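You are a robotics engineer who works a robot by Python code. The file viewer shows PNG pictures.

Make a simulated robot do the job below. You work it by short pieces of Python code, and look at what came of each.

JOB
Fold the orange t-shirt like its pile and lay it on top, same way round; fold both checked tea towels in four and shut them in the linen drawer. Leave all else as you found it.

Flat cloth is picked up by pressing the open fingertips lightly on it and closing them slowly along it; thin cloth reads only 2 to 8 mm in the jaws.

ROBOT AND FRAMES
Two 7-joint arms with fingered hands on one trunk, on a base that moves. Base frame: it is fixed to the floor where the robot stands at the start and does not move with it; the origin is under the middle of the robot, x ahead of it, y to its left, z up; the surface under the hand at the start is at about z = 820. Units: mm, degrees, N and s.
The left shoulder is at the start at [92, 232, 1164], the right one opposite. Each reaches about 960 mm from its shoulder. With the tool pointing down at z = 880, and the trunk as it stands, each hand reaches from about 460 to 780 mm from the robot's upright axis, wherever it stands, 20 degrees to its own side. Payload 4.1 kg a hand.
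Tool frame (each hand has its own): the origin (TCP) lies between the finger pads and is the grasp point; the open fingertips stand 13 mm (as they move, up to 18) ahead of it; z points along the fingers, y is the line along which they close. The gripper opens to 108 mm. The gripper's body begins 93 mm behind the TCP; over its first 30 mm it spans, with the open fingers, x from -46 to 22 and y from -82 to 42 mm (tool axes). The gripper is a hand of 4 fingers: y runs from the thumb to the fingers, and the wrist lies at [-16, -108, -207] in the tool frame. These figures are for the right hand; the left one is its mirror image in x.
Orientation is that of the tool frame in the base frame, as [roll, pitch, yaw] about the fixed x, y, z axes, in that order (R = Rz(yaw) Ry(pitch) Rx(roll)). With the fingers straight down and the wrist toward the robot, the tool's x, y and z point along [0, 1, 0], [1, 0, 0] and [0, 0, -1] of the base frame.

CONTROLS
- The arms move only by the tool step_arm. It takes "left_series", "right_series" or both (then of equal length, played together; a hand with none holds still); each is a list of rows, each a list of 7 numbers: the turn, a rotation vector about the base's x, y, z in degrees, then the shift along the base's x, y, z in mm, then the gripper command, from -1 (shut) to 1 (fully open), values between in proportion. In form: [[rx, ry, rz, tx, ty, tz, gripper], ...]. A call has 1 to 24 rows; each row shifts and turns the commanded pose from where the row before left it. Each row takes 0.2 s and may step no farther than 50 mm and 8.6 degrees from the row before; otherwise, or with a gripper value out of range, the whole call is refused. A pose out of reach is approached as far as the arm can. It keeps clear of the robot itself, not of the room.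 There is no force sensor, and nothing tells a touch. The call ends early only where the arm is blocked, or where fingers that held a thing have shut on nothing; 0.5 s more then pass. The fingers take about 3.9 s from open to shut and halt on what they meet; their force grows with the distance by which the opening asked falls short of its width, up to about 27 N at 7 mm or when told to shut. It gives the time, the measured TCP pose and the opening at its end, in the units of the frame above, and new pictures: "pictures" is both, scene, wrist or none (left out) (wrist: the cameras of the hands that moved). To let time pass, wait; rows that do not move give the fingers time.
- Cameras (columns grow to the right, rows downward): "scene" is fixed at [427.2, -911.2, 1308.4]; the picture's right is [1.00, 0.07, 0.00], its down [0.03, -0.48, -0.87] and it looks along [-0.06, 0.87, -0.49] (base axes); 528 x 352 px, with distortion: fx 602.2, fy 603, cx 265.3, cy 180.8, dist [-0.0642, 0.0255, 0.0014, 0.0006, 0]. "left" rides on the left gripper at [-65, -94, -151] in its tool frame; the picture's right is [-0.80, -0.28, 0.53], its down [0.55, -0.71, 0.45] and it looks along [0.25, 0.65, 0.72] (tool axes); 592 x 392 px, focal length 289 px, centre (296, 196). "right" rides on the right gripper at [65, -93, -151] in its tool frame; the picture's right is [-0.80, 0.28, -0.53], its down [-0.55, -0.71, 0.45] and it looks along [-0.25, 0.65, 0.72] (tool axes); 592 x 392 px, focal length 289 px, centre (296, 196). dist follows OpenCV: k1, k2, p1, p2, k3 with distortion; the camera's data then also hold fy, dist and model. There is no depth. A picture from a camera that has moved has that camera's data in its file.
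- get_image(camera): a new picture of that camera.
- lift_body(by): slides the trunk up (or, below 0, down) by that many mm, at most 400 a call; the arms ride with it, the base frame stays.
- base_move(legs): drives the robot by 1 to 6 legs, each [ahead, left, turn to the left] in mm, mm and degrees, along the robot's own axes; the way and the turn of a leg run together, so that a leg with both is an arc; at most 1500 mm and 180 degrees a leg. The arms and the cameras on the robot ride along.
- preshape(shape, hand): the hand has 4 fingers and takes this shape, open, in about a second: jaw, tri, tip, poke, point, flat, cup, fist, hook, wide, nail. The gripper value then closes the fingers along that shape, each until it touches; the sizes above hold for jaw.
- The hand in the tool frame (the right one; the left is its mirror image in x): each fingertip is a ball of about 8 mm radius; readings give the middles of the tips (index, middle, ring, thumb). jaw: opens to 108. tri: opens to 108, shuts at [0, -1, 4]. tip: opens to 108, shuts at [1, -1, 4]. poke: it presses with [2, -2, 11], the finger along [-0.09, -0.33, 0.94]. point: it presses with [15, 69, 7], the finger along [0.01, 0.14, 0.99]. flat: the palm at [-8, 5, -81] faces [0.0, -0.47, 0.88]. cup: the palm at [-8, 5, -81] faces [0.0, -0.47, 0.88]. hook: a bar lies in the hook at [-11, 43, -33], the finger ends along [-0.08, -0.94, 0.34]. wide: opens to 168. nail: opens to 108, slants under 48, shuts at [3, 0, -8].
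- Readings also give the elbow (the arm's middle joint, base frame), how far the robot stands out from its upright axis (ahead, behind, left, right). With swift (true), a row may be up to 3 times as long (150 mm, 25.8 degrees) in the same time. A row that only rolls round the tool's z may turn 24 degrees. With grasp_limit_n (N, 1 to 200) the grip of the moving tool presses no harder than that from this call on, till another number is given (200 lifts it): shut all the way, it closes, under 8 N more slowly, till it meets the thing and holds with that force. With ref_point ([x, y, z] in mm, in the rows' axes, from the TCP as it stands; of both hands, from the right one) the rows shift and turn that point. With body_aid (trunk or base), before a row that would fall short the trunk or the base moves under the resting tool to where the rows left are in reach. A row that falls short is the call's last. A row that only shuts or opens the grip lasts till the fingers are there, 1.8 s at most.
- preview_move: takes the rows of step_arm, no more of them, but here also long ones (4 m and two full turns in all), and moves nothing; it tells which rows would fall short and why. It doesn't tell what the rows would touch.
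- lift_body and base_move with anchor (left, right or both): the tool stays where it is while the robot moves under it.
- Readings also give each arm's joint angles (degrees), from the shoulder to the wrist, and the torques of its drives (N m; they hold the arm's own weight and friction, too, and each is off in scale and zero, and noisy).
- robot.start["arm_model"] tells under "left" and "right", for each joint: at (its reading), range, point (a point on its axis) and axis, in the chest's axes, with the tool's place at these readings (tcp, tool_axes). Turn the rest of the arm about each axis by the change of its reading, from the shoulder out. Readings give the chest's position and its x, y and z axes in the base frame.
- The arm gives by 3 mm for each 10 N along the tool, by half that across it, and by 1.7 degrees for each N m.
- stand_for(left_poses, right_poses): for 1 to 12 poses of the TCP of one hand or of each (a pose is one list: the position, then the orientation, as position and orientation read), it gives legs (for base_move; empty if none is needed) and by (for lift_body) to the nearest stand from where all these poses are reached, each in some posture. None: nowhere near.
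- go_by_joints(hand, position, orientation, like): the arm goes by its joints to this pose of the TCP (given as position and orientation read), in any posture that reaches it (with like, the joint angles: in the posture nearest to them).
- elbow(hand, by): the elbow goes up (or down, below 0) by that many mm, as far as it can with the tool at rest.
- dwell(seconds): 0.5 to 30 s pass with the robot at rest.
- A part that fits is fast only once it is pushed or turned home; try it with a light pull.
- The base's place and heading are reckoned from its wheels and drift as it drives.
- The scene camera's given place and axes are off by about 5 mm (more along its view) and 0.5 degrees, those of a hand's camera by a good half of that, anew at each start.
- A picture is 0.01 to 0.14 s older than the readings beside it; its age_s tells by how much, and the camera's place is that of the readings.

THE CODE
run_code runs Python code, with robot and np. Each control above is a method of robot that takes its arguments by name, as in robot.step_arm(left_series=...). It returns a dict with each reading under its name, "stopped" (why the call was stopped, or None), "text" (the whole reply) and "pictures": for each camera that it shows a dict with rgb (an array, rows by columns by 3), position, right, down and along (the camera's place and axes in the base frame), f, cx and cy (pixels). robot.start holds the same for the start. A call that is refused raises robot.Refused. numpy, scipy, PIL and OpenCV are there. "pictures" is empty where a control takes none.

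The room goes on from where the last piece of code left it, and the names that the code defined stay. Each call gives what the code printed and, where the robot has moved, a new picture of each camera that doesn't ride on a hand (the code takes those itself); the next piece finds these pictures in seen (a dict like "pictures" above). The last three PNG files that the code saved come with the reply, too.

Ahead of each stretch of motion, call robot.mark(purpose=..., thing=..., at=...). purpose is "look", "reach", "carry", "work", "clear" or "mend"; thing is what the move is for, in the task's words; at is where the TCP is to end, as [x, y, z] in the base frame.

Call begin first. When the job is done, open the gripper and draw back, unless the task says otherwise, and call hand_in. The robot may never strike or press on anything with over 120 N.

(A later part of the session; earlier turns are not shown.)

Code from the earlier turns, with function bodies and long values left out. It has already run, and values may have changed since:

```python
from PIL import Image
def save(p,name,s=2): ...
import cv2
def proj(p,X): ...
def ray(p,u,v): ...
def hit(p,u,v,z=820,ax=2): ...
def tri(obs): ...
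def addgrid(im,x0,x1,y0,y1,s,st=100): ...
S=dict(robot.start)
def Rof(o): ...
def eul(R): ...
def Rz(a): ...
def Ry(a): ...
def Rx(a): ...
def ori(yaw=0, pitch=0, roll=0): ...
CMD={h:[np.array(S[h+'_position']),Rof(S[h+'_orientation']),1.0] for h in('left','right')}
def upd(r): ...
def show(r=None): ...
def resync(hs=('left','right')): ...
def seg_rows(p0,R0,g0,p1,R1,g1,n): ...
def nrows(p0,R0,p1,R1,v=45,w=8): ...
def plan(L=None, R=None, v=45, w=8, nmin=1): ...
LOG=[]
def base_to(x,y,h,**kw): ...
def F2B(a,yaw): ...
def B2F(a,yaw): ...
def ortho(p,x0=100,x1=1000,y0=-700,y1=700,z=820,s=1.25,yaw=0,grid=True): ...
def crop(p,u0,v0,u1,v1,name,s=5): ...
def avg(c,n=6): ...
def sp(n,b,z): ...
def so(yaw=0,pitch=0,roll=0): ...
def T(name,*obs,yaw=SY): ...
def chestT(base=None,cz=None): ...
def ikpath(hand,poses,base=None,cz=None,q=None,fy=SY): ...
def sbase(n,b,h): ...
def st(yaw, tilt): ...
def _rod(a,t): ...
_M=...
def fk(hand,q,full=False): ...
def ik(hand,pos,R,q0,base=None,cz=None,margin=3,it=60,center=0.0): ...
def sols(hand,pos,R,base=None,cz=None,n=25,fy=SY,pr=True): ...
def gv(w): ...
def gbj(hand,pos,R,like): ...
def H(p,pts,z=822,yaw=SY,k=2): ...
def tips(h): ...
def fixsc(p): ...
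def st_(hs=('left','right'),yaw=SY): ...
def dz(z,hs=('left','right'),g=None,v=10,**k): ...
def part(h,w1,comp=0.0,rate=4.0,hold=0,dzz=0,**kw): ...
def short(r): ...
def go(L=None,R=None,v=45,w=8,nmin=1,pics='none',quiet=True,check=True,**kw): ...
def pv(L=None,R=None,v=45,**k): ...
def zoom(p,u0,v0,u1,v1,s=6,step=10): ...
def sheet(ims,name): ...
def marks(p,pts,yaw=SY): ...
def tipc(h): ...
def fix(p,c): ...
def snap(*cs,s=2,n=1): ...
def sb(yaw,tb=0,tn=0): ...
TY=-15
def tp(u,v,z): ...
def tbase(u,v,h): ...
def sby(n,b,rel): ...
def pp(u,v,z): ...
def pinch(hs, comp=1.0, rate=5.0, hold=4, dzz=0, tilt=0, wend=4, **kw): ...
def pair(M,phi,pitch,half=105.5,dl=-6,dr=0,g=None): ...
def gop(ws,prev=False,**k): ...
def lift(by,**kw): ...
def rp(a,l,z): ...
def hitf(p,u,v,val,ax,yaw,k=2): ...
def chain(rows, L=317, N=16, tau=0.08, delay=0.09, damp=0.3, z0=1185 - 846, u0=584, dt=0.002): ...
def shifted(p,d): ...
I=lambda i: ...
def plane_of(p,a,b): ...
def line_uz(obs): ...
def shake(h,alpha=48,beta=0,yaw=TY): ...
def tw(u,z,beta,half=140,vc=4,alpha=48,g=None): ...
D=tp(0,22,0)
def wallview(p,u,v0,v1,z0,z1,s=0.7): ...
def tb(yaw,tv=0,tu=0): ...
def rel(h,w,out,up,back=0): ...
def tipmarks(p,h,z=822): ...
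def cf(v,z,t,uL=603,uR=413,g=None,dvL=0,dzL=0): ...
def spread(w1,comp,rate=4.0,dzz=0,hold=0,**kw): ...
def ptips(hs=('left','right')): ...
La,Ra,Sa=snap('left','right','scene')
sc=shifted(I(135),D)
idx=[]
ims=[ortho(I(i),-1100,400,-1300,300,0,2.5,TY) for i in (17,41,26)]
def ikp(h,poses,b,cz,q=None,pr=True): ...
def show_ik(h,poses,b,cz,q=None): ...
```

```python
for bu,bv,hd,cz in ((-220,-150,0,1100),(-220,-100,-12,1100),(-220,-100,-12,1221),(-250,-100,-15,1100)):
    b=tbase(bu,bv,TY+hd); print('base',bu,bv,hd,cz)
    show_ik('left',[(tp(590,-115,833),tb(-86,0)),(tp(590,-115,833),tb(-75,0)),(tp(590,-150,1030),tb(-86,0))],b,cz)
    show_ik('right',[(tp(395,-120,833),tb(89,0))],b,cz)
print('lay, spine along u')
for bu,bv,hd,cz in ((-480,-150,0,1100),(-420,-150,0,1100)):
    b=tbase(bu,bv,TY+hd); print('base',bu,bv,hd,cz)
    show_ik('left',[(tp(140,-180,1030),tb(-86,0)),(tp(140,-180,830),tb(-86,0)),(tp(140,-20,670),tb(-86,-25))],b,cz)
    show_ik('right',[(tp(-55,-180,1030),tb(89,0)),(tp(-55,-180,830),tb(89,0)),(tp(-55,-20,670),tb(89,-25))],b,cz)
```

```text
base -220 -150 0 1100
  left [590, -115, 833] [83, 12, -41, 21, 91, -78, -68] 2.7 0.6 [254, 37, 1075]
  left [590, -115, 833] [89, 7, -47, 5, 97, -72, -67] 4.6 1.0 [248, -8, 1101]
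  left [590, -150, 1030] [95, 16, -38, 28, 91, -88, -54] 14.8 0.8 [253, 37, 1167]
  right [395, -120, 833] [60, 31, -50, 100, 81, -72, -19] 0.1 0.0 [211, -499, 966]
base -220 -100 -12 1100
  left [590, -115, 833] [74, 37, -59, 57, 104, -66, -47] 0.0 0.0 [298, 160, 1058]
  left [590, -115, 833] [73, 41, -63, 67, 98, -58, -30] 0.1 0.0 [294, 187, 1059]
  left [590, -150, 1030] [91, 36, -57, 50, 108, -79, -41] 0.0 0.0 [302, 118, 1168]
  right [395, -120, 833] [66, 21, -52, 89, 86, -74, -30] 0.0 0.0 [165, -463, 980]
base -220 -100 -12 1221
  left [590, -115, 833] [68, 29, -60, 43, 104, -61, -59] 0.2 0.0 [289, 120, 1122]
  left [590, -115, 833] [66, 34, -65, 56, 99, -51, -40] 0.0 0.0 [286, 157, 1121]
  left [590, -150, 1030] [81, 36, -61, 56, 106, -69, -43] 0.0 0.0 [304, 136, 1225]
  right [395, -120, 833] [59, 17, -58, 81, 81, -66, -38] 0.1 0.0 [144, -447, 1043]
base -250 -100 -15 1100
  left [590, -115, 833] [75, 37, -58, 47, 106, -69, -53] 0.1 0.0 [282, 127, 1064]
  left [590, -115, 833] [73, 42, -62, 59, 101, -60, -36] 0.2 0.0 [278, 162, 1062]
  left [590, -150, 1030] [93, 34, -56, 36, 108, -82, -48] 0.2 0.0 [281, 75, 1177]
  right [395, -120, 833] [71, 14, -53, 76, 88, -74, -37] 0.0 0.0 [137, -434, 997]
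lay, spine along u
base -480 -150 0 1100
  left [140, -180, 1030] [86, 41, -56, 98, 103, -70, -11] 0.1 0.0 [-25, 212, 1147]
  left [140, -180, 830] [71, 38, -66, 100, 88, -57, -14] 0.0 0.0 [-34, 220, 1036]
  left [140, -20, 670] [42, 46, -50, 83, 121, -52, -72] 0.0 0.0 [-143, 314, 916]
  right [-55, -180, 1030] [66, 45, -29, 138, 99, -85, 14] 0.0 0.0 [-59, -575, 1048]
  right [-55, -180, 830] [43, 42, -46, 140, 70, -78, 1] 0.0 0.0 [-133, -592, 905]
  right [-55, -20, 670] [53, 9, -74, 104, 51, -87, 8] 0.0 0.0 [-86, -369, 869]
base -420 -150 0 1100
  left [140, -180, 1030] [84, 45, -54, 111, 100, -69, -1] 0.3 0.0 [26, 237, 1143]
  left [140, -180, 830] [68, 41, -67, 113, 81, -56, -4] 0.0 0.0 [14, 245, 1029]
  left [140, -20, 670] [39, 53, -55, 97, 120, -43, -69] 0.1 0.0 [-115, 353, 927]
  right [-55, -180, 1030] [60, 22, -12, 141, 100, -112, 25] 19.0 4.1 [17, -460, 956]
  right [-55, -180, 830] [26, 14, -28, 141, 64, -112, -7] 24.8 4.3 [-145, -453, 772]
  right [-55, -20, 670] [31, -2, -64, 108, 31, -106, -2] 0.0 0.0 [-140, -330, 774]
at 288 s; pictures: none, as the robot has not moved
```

```python
def rel_(a,l,z):
    bx,by,bh=S['robot x, y, heading']; return np.array([bx,by,0])+Rz(bh).apply([a,l,z])
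b=tbase(-440,-70,TY-12)
show_ik('right',[(tp(100,-270,840),ori(TY,40))]+[(tp(u,-264,712),ori(TY,45)) for u in (168,68,-32,-132,-182)],b,1110)
Lw=[(rel_(640,60,1030),tb(-70),None),(rel_(620,200,1085),tb(-70),gv(56))]
Rw=[(rel_(560,-150,955),ori(TY+40,15),None),(rel_(560,-90,955),ori(TY+12,40),gv(40))]
pv(L=Lw,R=Rw)
```

```text
  right [100, -270, 840] [8, 16, -39, 128, -27, -59, 40] 0.0 0.0 [-359, -418, 739]
  right [168, -264, 712] [2, 4, -29, 97, -47, -23, 52] 0.0 0.0 [-377, -343, 725]
  right [68, -264, 712] [-12, 7, -32, 110, -51, -23, 52] 0.0 0.0 [-478, -340, 727]
  right [-32, -264, 712] [-29, 8, -32, 119, -58, -14, 53] 0.0 0.0 [-586, -309, 758]
  right [-132, -264, 712] [-50, 0, -24, 123, -66, 8, 52] 0.0 0.0 [-676, -213, 833]
  right [-182, -264, 712] [-60, -5, -21, 125, -63, 19, 47] 0.0 0.0 [-701, -166, 880]
every row is in reach
at 288 s; pictures: scene
```

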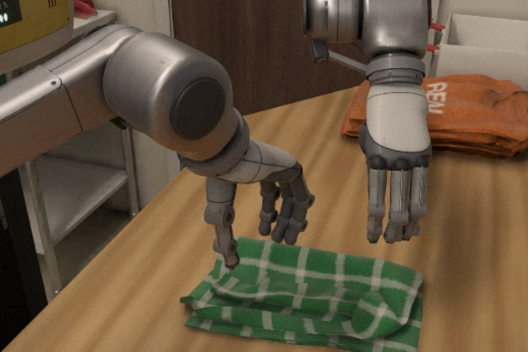

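```python
robot.mark(purpose='reach',thing='linen drawer handle',at=[float(x) for x in tp(168,-264,712)])
Rw=[(rel_(570,-120,955),ori(TY+40,15),None),(rel_(590,-130,955),ori(TY+12,40),gv(40))]
go(L=Lw,R=Rw,v=40,w=8.4)
base_to(*tbase(-450,-20,TY-12))
print(B2F(S['left_position'],TY),B2F(S['right_position'],TY))
La,Ra=snap('left','right')
```

```text
leg [-359.    12.1  -11.9]
t 294.0 stopped: None base [-453.4, 100.6, -26.8] chest z 1220.4
  left [193.6, -5.2, 1082.8] [-179.8, 0.2, -6.9] w 55.4 q [67.8, 68.0, -50.8, 111.2, 102.5, -64.5, -13.8] elb [89.0, 416.0, 1240.0]
  right [15.5, -284.1, 954.0] [140.2, 0.2, 75.0] w 39.6 q [8.2, 22.8, -34.4, 128.5, -20.2, -56.1, 41.0] elb [-481.0, -300.0, 868.0]
[ 188.349099     45.08455284 1082.8       ] [  88.50234102 -270.40783205  954.        ]
LOG 153 left
LOG 154 right
at 294 s; pictures: scene, left.png, right.png
```

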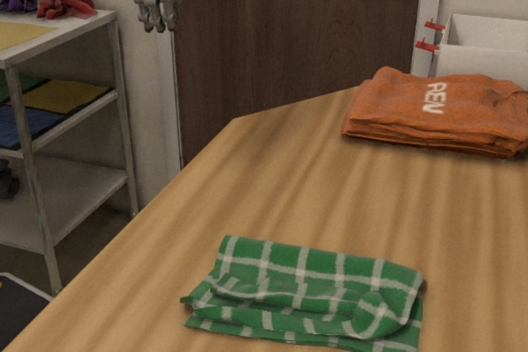

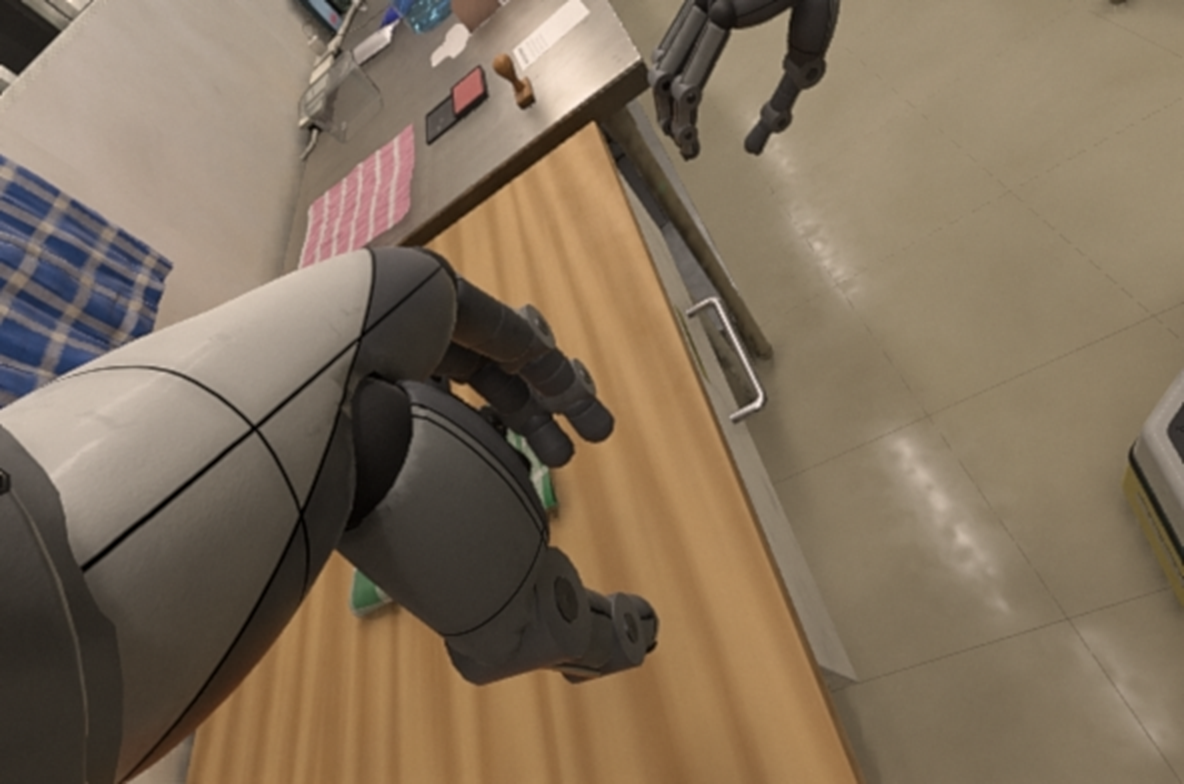

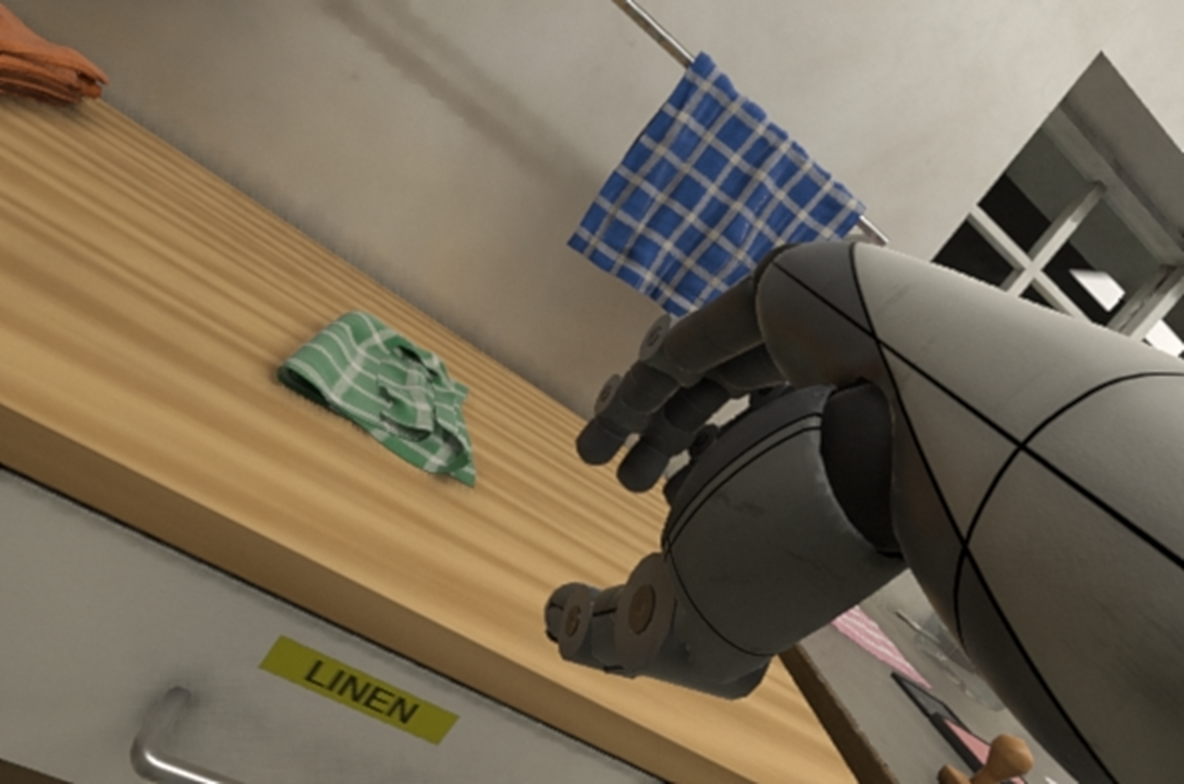

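```python
lift(-110); show()
La2,Ra2=snap('left','right')
Image.fromarray(zoom(La,320,120,440,240,7)).save('z.png')
```

```text
t 295.9 stopped: None base [-453.5, 100.6, -26.8] chest z 1110.4
  left [190.9, -3.9, 975.0] [-179.9, 0.0, -6.8] w 55.4 q [67.8, 68.1, -50.8, 111.3, 102.5, -64.6, -13.7] elb [88.0, 417.0, 1131.0]
  right [13.4, -282.9, 846.1] [140.0, 0.2, 75.0] w 39.6 q [8.3, 22.8, -34.4, 128.6, -20.2, -56.2, 40.9] elb [-481.0, -300.0, 758.0]
LOG 155 left
LOG 156 right
at 296 s; pictures: scene, left.png, right.png, z.png
```

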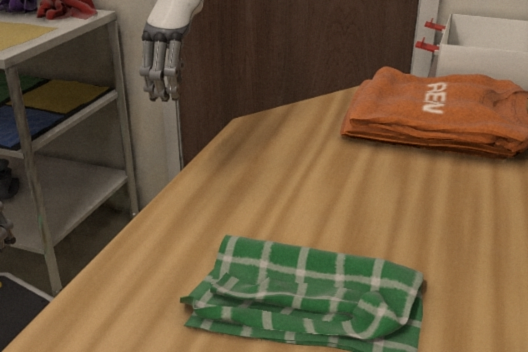

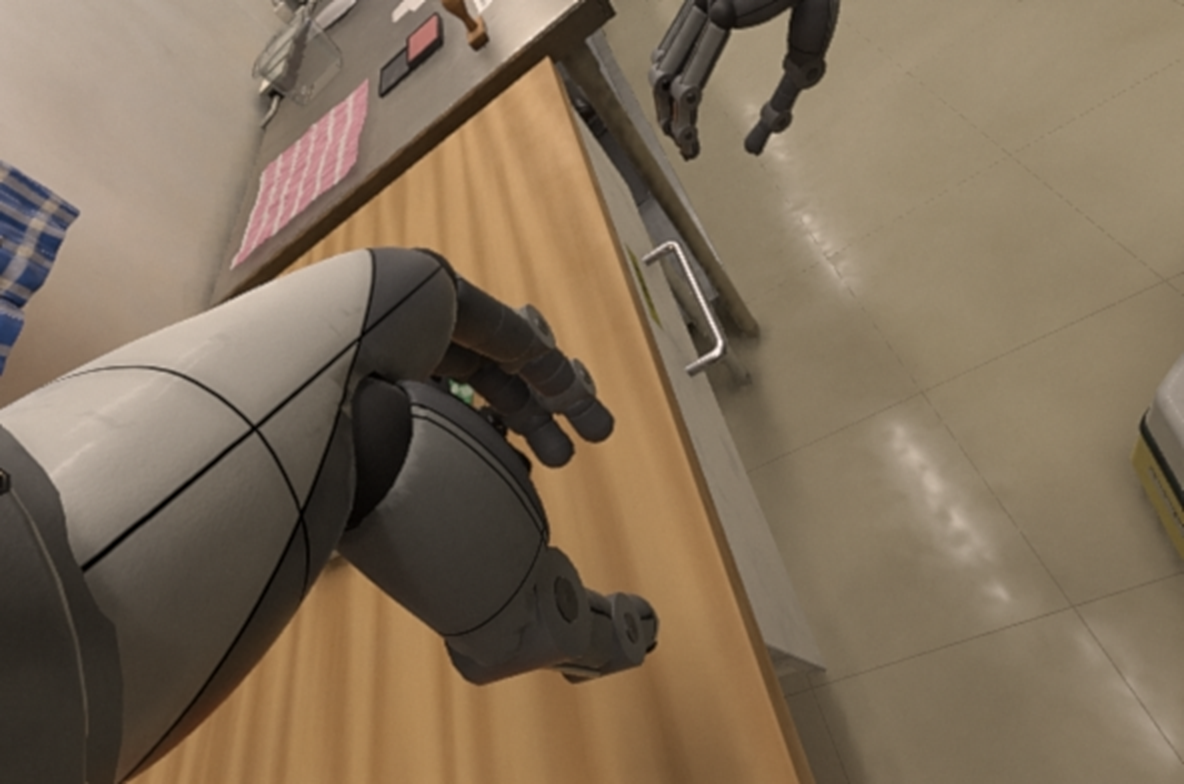

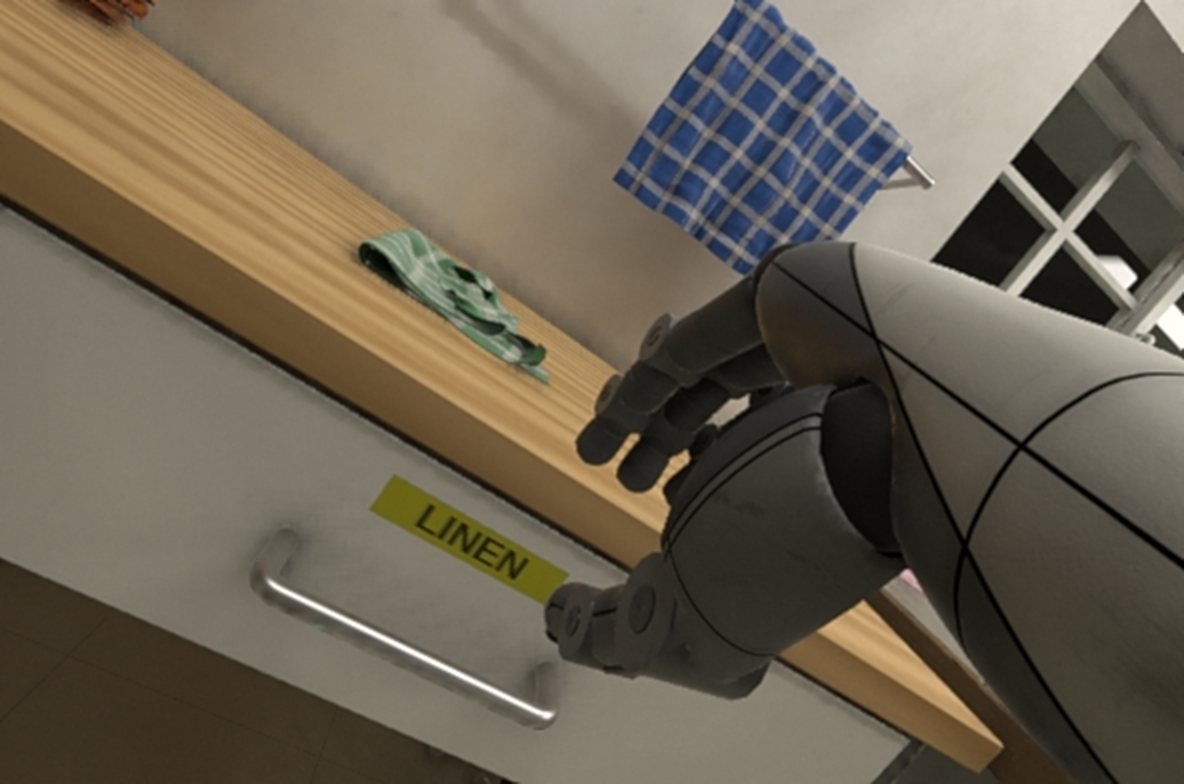

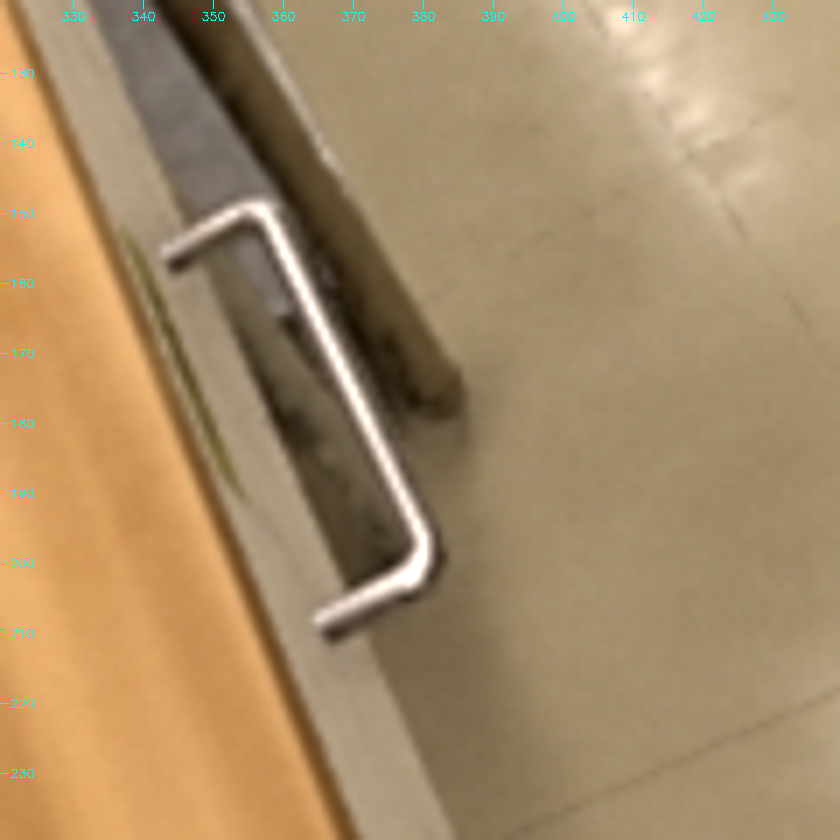

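```python
A=T('bar left',(La2,724,352,2),(Ra2,260,582,2),(La,764,403,2),(Ra,140,757,2),yaw=TY)
B=T('bar right',(La2,673,243,2),(Ra2,545,720,2),(La,714,298,2),yaw=TY)
T('foot left',(La2,690,372,2),(Ra2,285,540,2),(La,733,420,2),(Ra,178,697,2),yaw=TY)
T('foot right',(La2,645,262,2),(Ra2,546,668,2),(La,689,314,2),yaw=TY)
T('table corner',(La2,548,58,2),(Ra2,1003,745,2),(La,594,122,2),yaw=TY)
T('front bottom left',(La2,825,668,2),(La,857,681,2),yaw=TY)
H(La2,[(813,780),(690,440),(600,190)],z=820,yaw=TY);H(Ra2,[(0,120),(300,300),(650,520)],z=820,yaw=TY)
for px in [(0,200),(300,375),(620,575),(905,735),(0,556),(300,690),(500,783)]: print(px,hitf(Ra2,*px,212,0,TY))
T('steel corner',(La2,614,12,2),(La,648,80,2),yaw=TY);
```

```text
bar left [ 111.9 -228.2  709. ] frame [ 167.2 -191.5  709. ] [array([ 0. , -0.2]), array([-0.1,  0.5]), array([0. , 0.2]), array([ 0.2, -0.6])]
bar right [  74.6 -383.2  709.6] frame [ 171.3 -350.8  709.6] [array([ 0.5, -0.1]), array([ 1.3, -0.4]), array([-0.1,  0.6])]
foot left [ 146.7 -234.7  709.4] frame [ 202.5 -188.7  709.4] [array([-0.3, -0.1]), array([-0. ,  0.3]), array([0.1, 0.1]), array([-0.2, -0.2])]
foot right [ 109.  -390.3  710.8] frame [ 206.3 -348.8  710.8] [array([ 0.2, -0.8]), array([-1.5,  0.5]), array([-0.6,  0.1])]
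table corner [  32.8 -693.7  817.3] frame [ 211.2 -661.6  817.3] [array([-0.1, -1.5]), array([-4.7,  0.1]), array([-0.2, -0.9])]
front bottom left [205.5   6.2 647.4] frame [196.9  59.2 647.4] [array([-0. ,  0.1]), array([ 0., -0.])]
[(187, 124), (191, -57), (198, -340)]
[(189, -14), (203, -134), (211, -346)]
(0, 200) [212. -11. 783.]
(300, 375) [ 212. -150.  785.]
(620, 575) [ 212. -353.  782.]
(905, 735) [ 212. -596.  789.]
(0, 556) [212. -80. 624.]
(300, 690) [ 212. -241.  625.]
(500, 783) [ 212. -377.  624.]
steel corner [ -75.7 -747.5  776.1] frame [ 120.4 -741.7  776.1] [array([-0.9,  0.7]), array([ 0.8, -0.5])]
at 296 s; pictures: none, as the robot has not moved
```

```python
DY=TY+1.5
Rh=ori(DY,40); bar=tp(169,-262,709.3); zt=Rh.apply([0,0,1]); pg=bar+zt*7
g=gv(32)
go(R=[(pg-zt*65,Rh,g),(pg-zt*25,Rh,g)],v=[30,20])
ptips(['right']); La,Ra=snap('left','right')
uv=proj(Ra,np.array([A,B])); print(uv*2)
```

```text
right 30.6 [[178.7, -253.0, 734.1], [180.3, -272.6, 734.2], [176.9, -289.5, 737.4], [141.7, -265.5, 704.4]]
LOG 157 left
LOG 158 right
[[386.65653181 423.07206432]
 [761.06534786 644.99757062]]
at 298 s; pictures: scene, left.png, right.png
```

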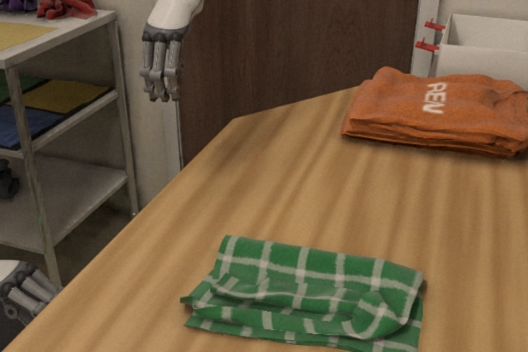

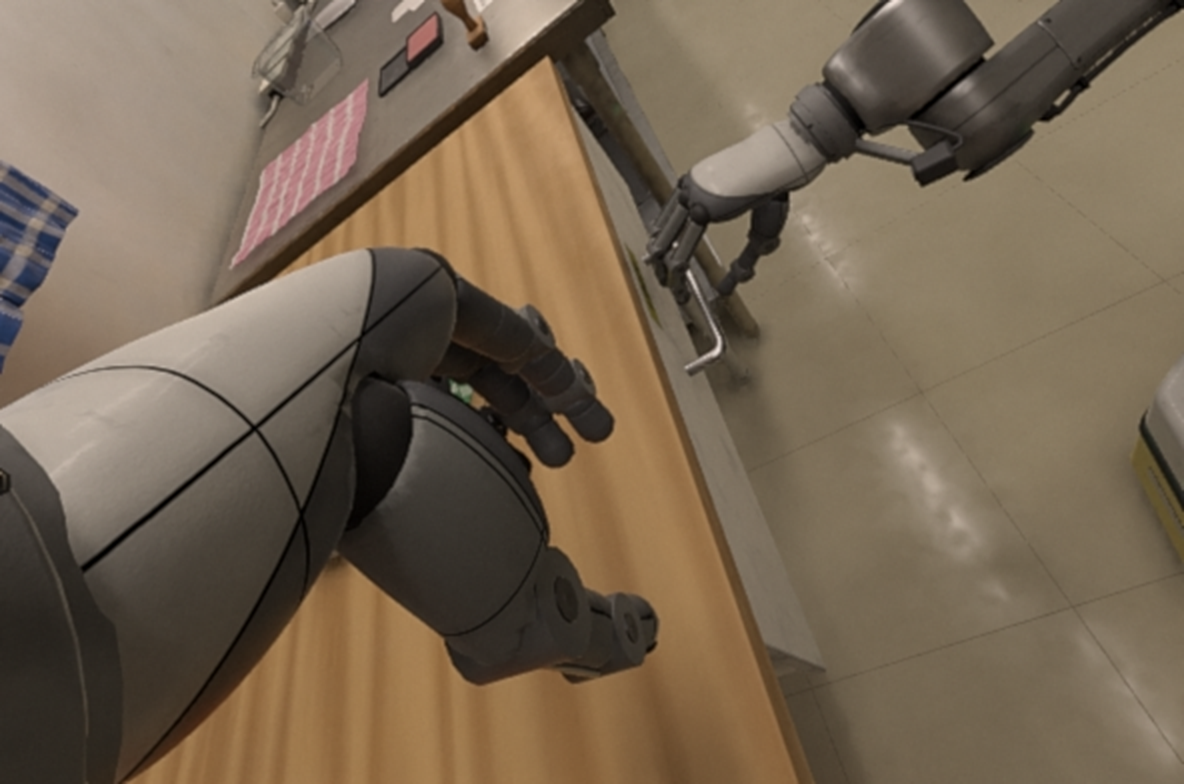

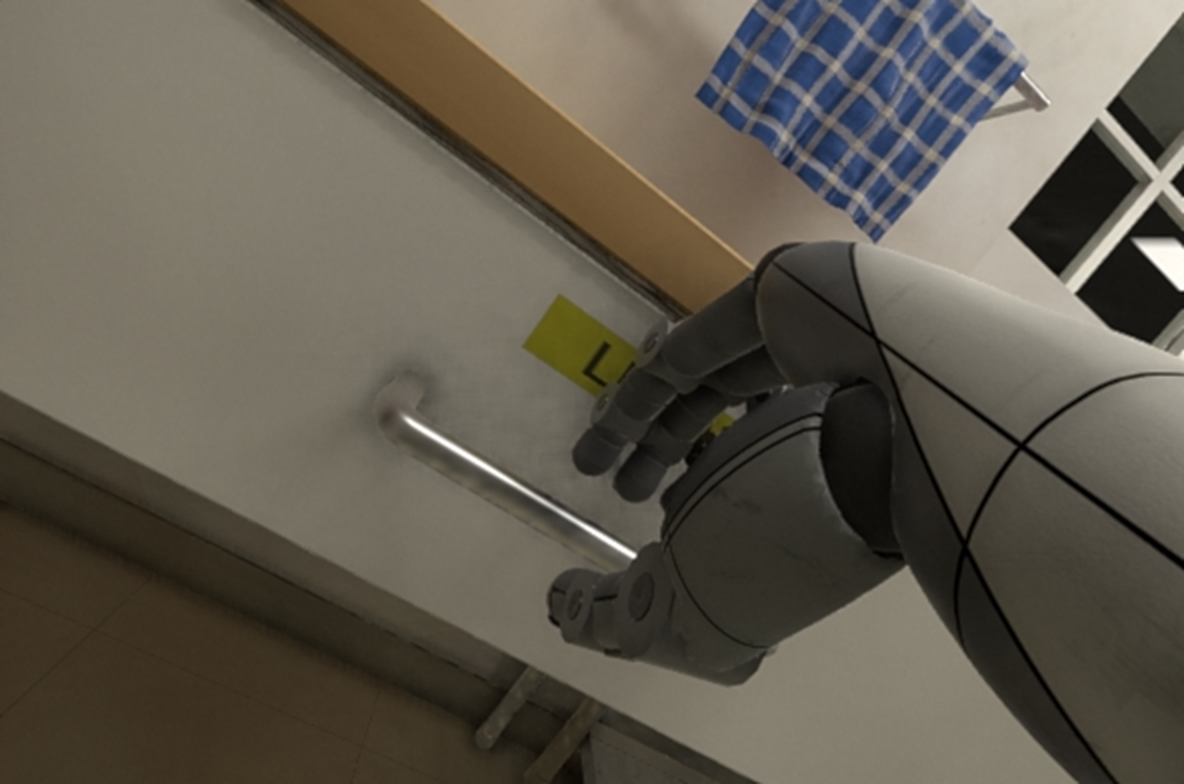

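```python
go(R=[(pg,Rh,None)],v=12)
upd(robot.step_arm(right_series=[[0,0,0,0,0,0,-1]],grasp_limit_n=200)); CMD['right'][2]=-1
ptips(['right'])
du=Rz(DY).apply([1,0,0])
robot.mark(purpose='work',thing='linen drawer',at=[float(x) for x in pg-du*200])
pv(R=[(pg-du*330,Rh,None)])
go(R=[(pg-du*15,Rh,None),(pg-du*50,Rh,None)],v=[5,10])
print(B2F(S['right_position'],TY),B2F(CMD['right'][0],TY),S['right_grip_width'])
La,Ra=snap('left','right')
```

```text
right 0.0 [[183.1, -253.4, 702.4], [180.9, -272.4, 701.5], [179.3, -289.6, 706.2], [170.7, -261.2, 694.8]]
every row is in reach
NOTE right off by [ 5.8 -3.4 -5.6]
[ 130.01176756 -264.97943372  698.3       ] [ 123.51510515 -263.19106389  703.9376889 ] 0.0
LOG 159 left
LOG 160 right
at 303 s; pictures: scene, left.png, right.png
```

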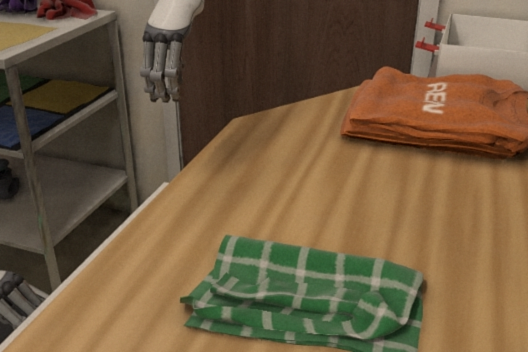

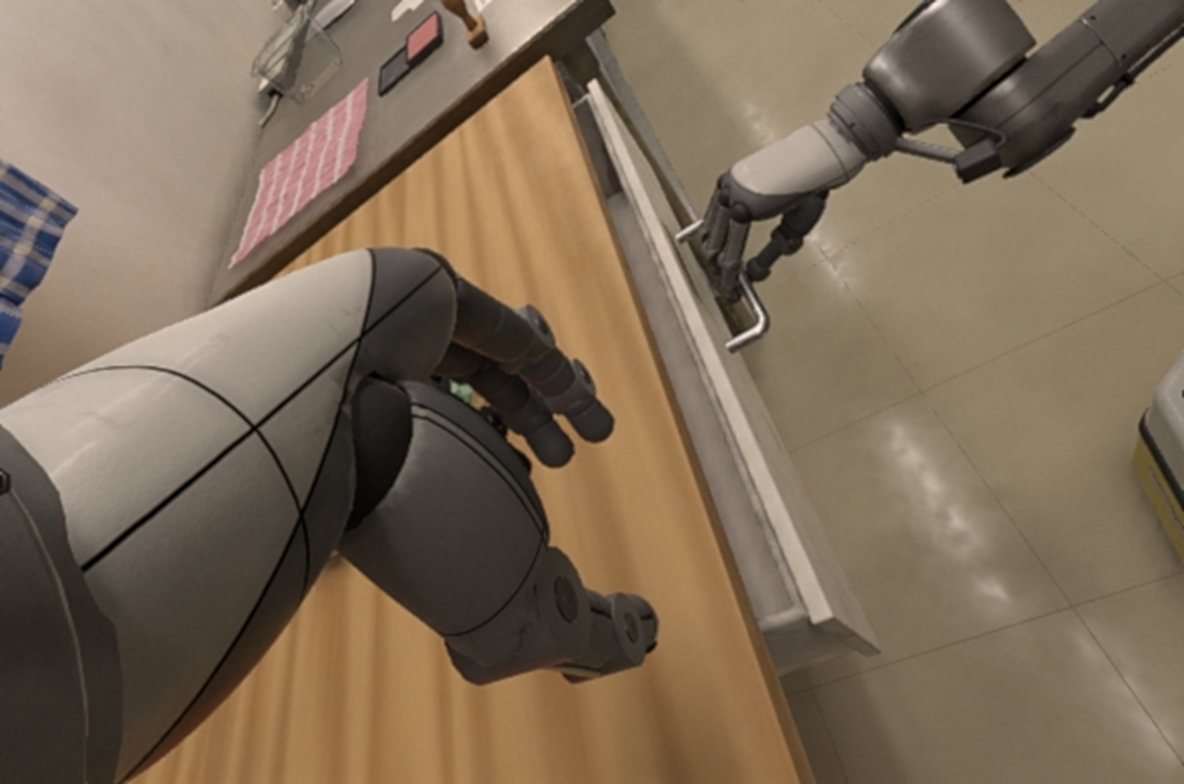

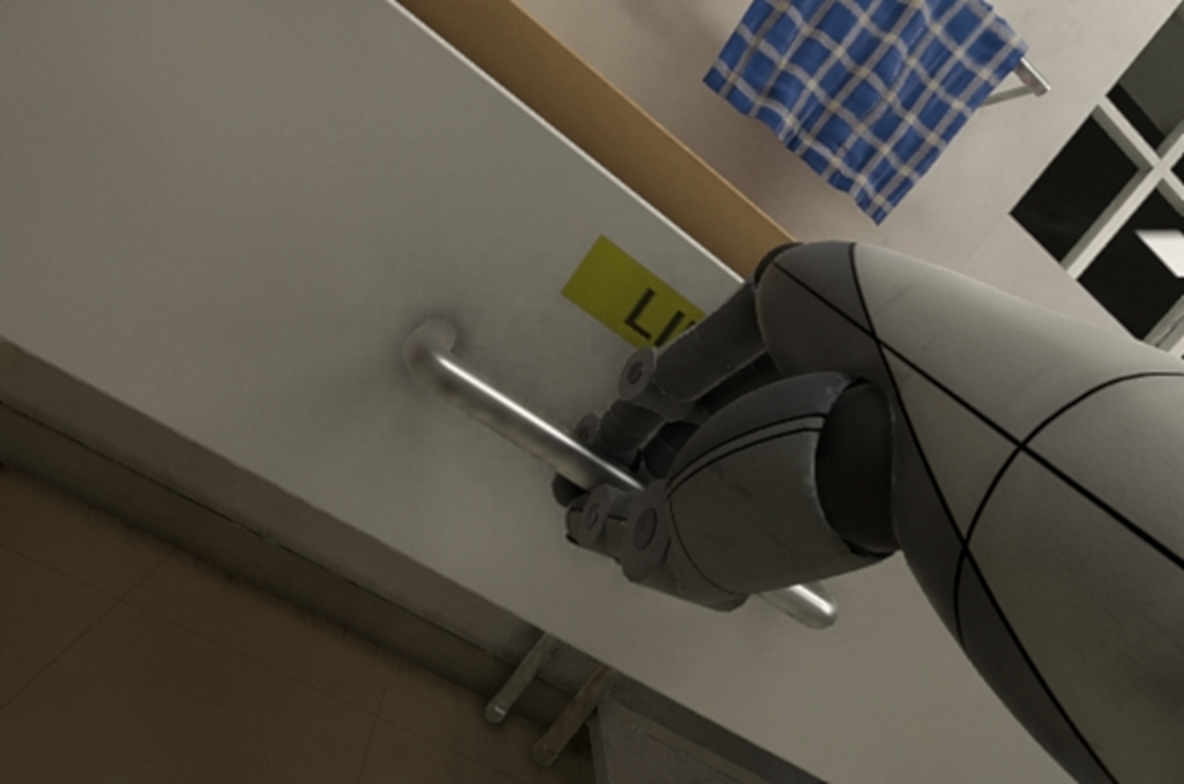

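```python
pg2=pg+zt*4
go(R=[(pg2-du*70,Rh,None),(pg2-du*220,Rh,None),(pg2-du*240,Rh,None)],v=[12,20,10])
print(B2F(S['right_position'],TY),B2F(CMD['right'][0],TY),S['right_grip_width']); show()
La,Ra,Sa=snap('left','right','scene')
```

```text
NOTE right off by [ 6.5 -3.2 -3.3]
[ -56.78840048 -269.48023596  697.6       ] [ -63.84951723 -268.0973792   700.87351113] 0.0
t 305.7 stopped: None base [-453.5, 100.6, -26.8] chest z 1110.8
  left [192.0, -4.1, 973.7] [-179.9, 0.1, -6.9] w 55.4 q [67.7, 68.1, -50.8, 111.4, 102.5, -64.5, -13.7] elb [88.0, 417.0, 1131.0]
  right [-124.6, -245.6, 697.6] [140.5, -0.2, 76.6] w 0.0 q [-25.1, 17.8, -30.1, 122.0, -39.3, -20.3, 44.3] elb [-671.0, -164.0, 767.0]
LOG 161 left
LOG 162 right
LOG 163 scene
at 306 s; pictures: scene, left.png, right.png, scene.png
```

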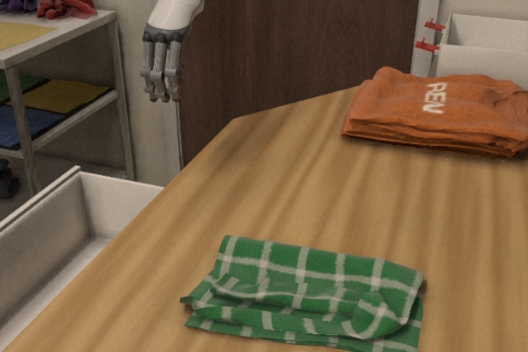

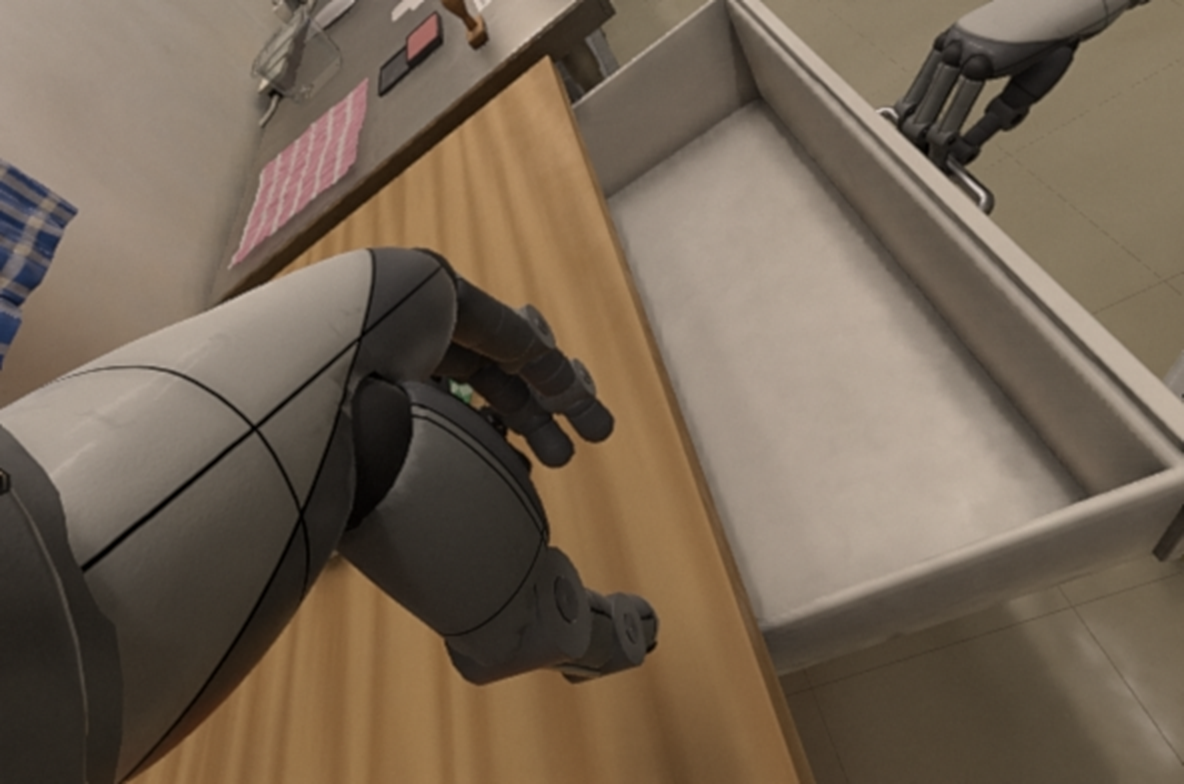

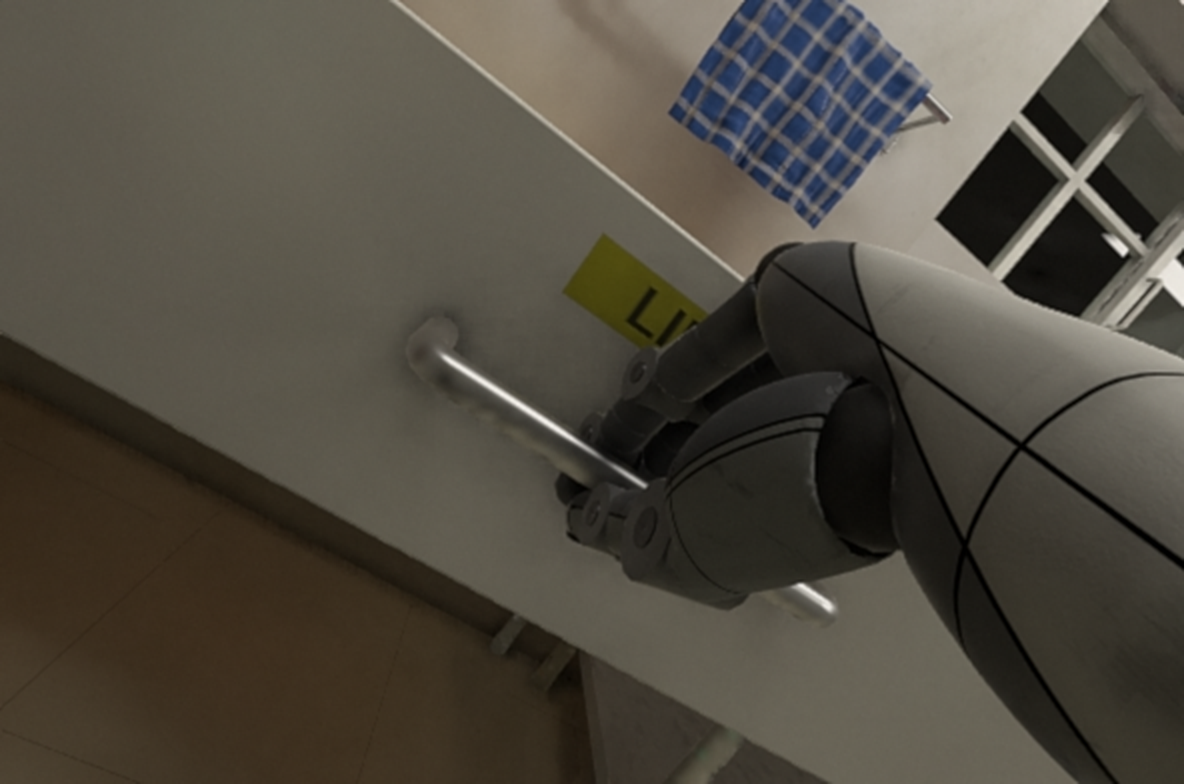

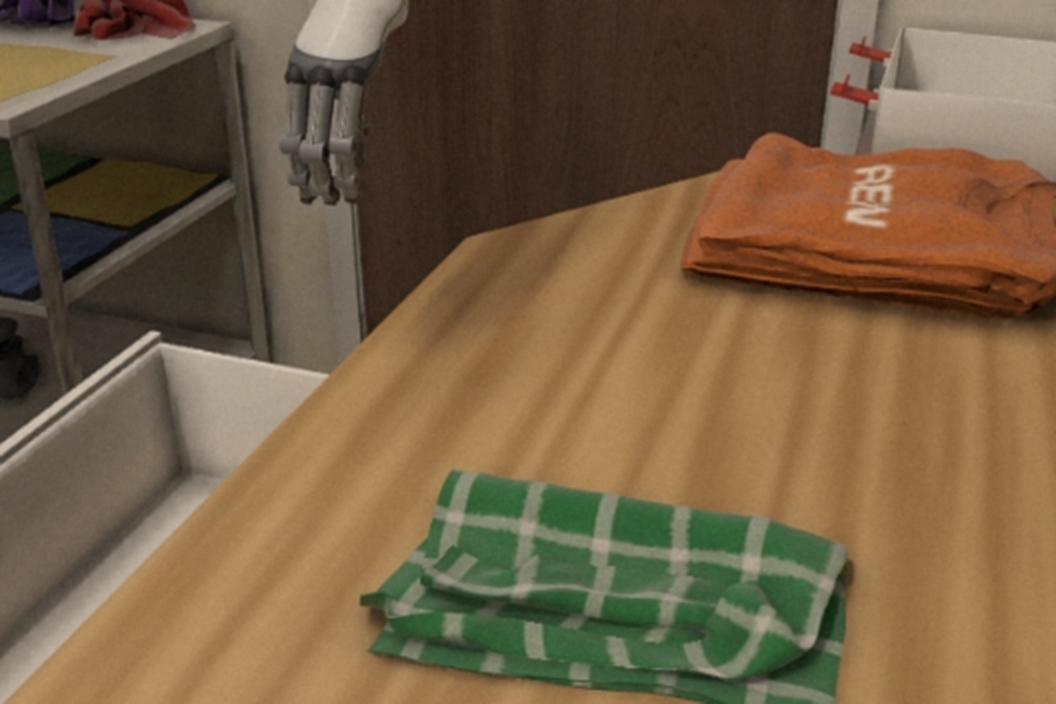

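```python
robot.mark(purpose='work',thing='linen drawer',at=[float(x) for x in pg2-du*350])
for d in (275,305,330,352):
    go(R=[(pg2-du*d,Rh,None)],v=9)
    lag=(np.array(S['right_position'])-CMD['right'][0])@du
    print(d,round(lag,1),S['right_grip_width'],S['right_joint torques'] if 'right_joint torques' in S else '')
    if lag>11: break
show()
La,Ra,Sa=snap('left','right','scene')
```

```text
NOTE right off by [ 6.5 -3.1 -3.4]
275 7.0 0.0 [-10.78, 3.67, -0.92, 10.46, -1.18, 0.54, 0.18]
NOTE right off by [ 6.9 -3.2 -3.4]
305 7.4 0.0 [-14.12, 3.71, -1.0, 10.59, -1.04, 0.66, 0.22]
NOTE right off by [ 6.5 -3.2 -3.5]
330 7.0 0.0 [-16.48, 3.69, -0.49, 9.77, -0.96, 0.59, 0.14]
NOTE right off by [ 6.7 -3.1 -3.4]
352 7.2 0.0 [-17.75, 3.71, -1.01, 9.63, -0.85, 0.77, 0.26]
t 310.5 stopped: None base [-453.5, 100.6, -26.8] chest z 1110.4
  left [192.1, -4.1, 973.6] [-179.9, 0.1, -6.8] w 55.4 q [67.8, 68.0, -50.8, 111.3, 102.5, -64.5, -13.8] elb [88.0, 417.0, 1130.0]
  right [-233.3, -219.4, 697.5] [140.5, -0.2, 76.5] w 0.0 q [-45.3, 15.5, -24.9, 127.1, -44.9, -4.4, 43.6] elb [-763.0, -80.0, 833.0]
LOG 164 left
LOG 165 right
LOG 166 scene
at 310 s; pictures: scene, left.png, right.png, scene.png
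```

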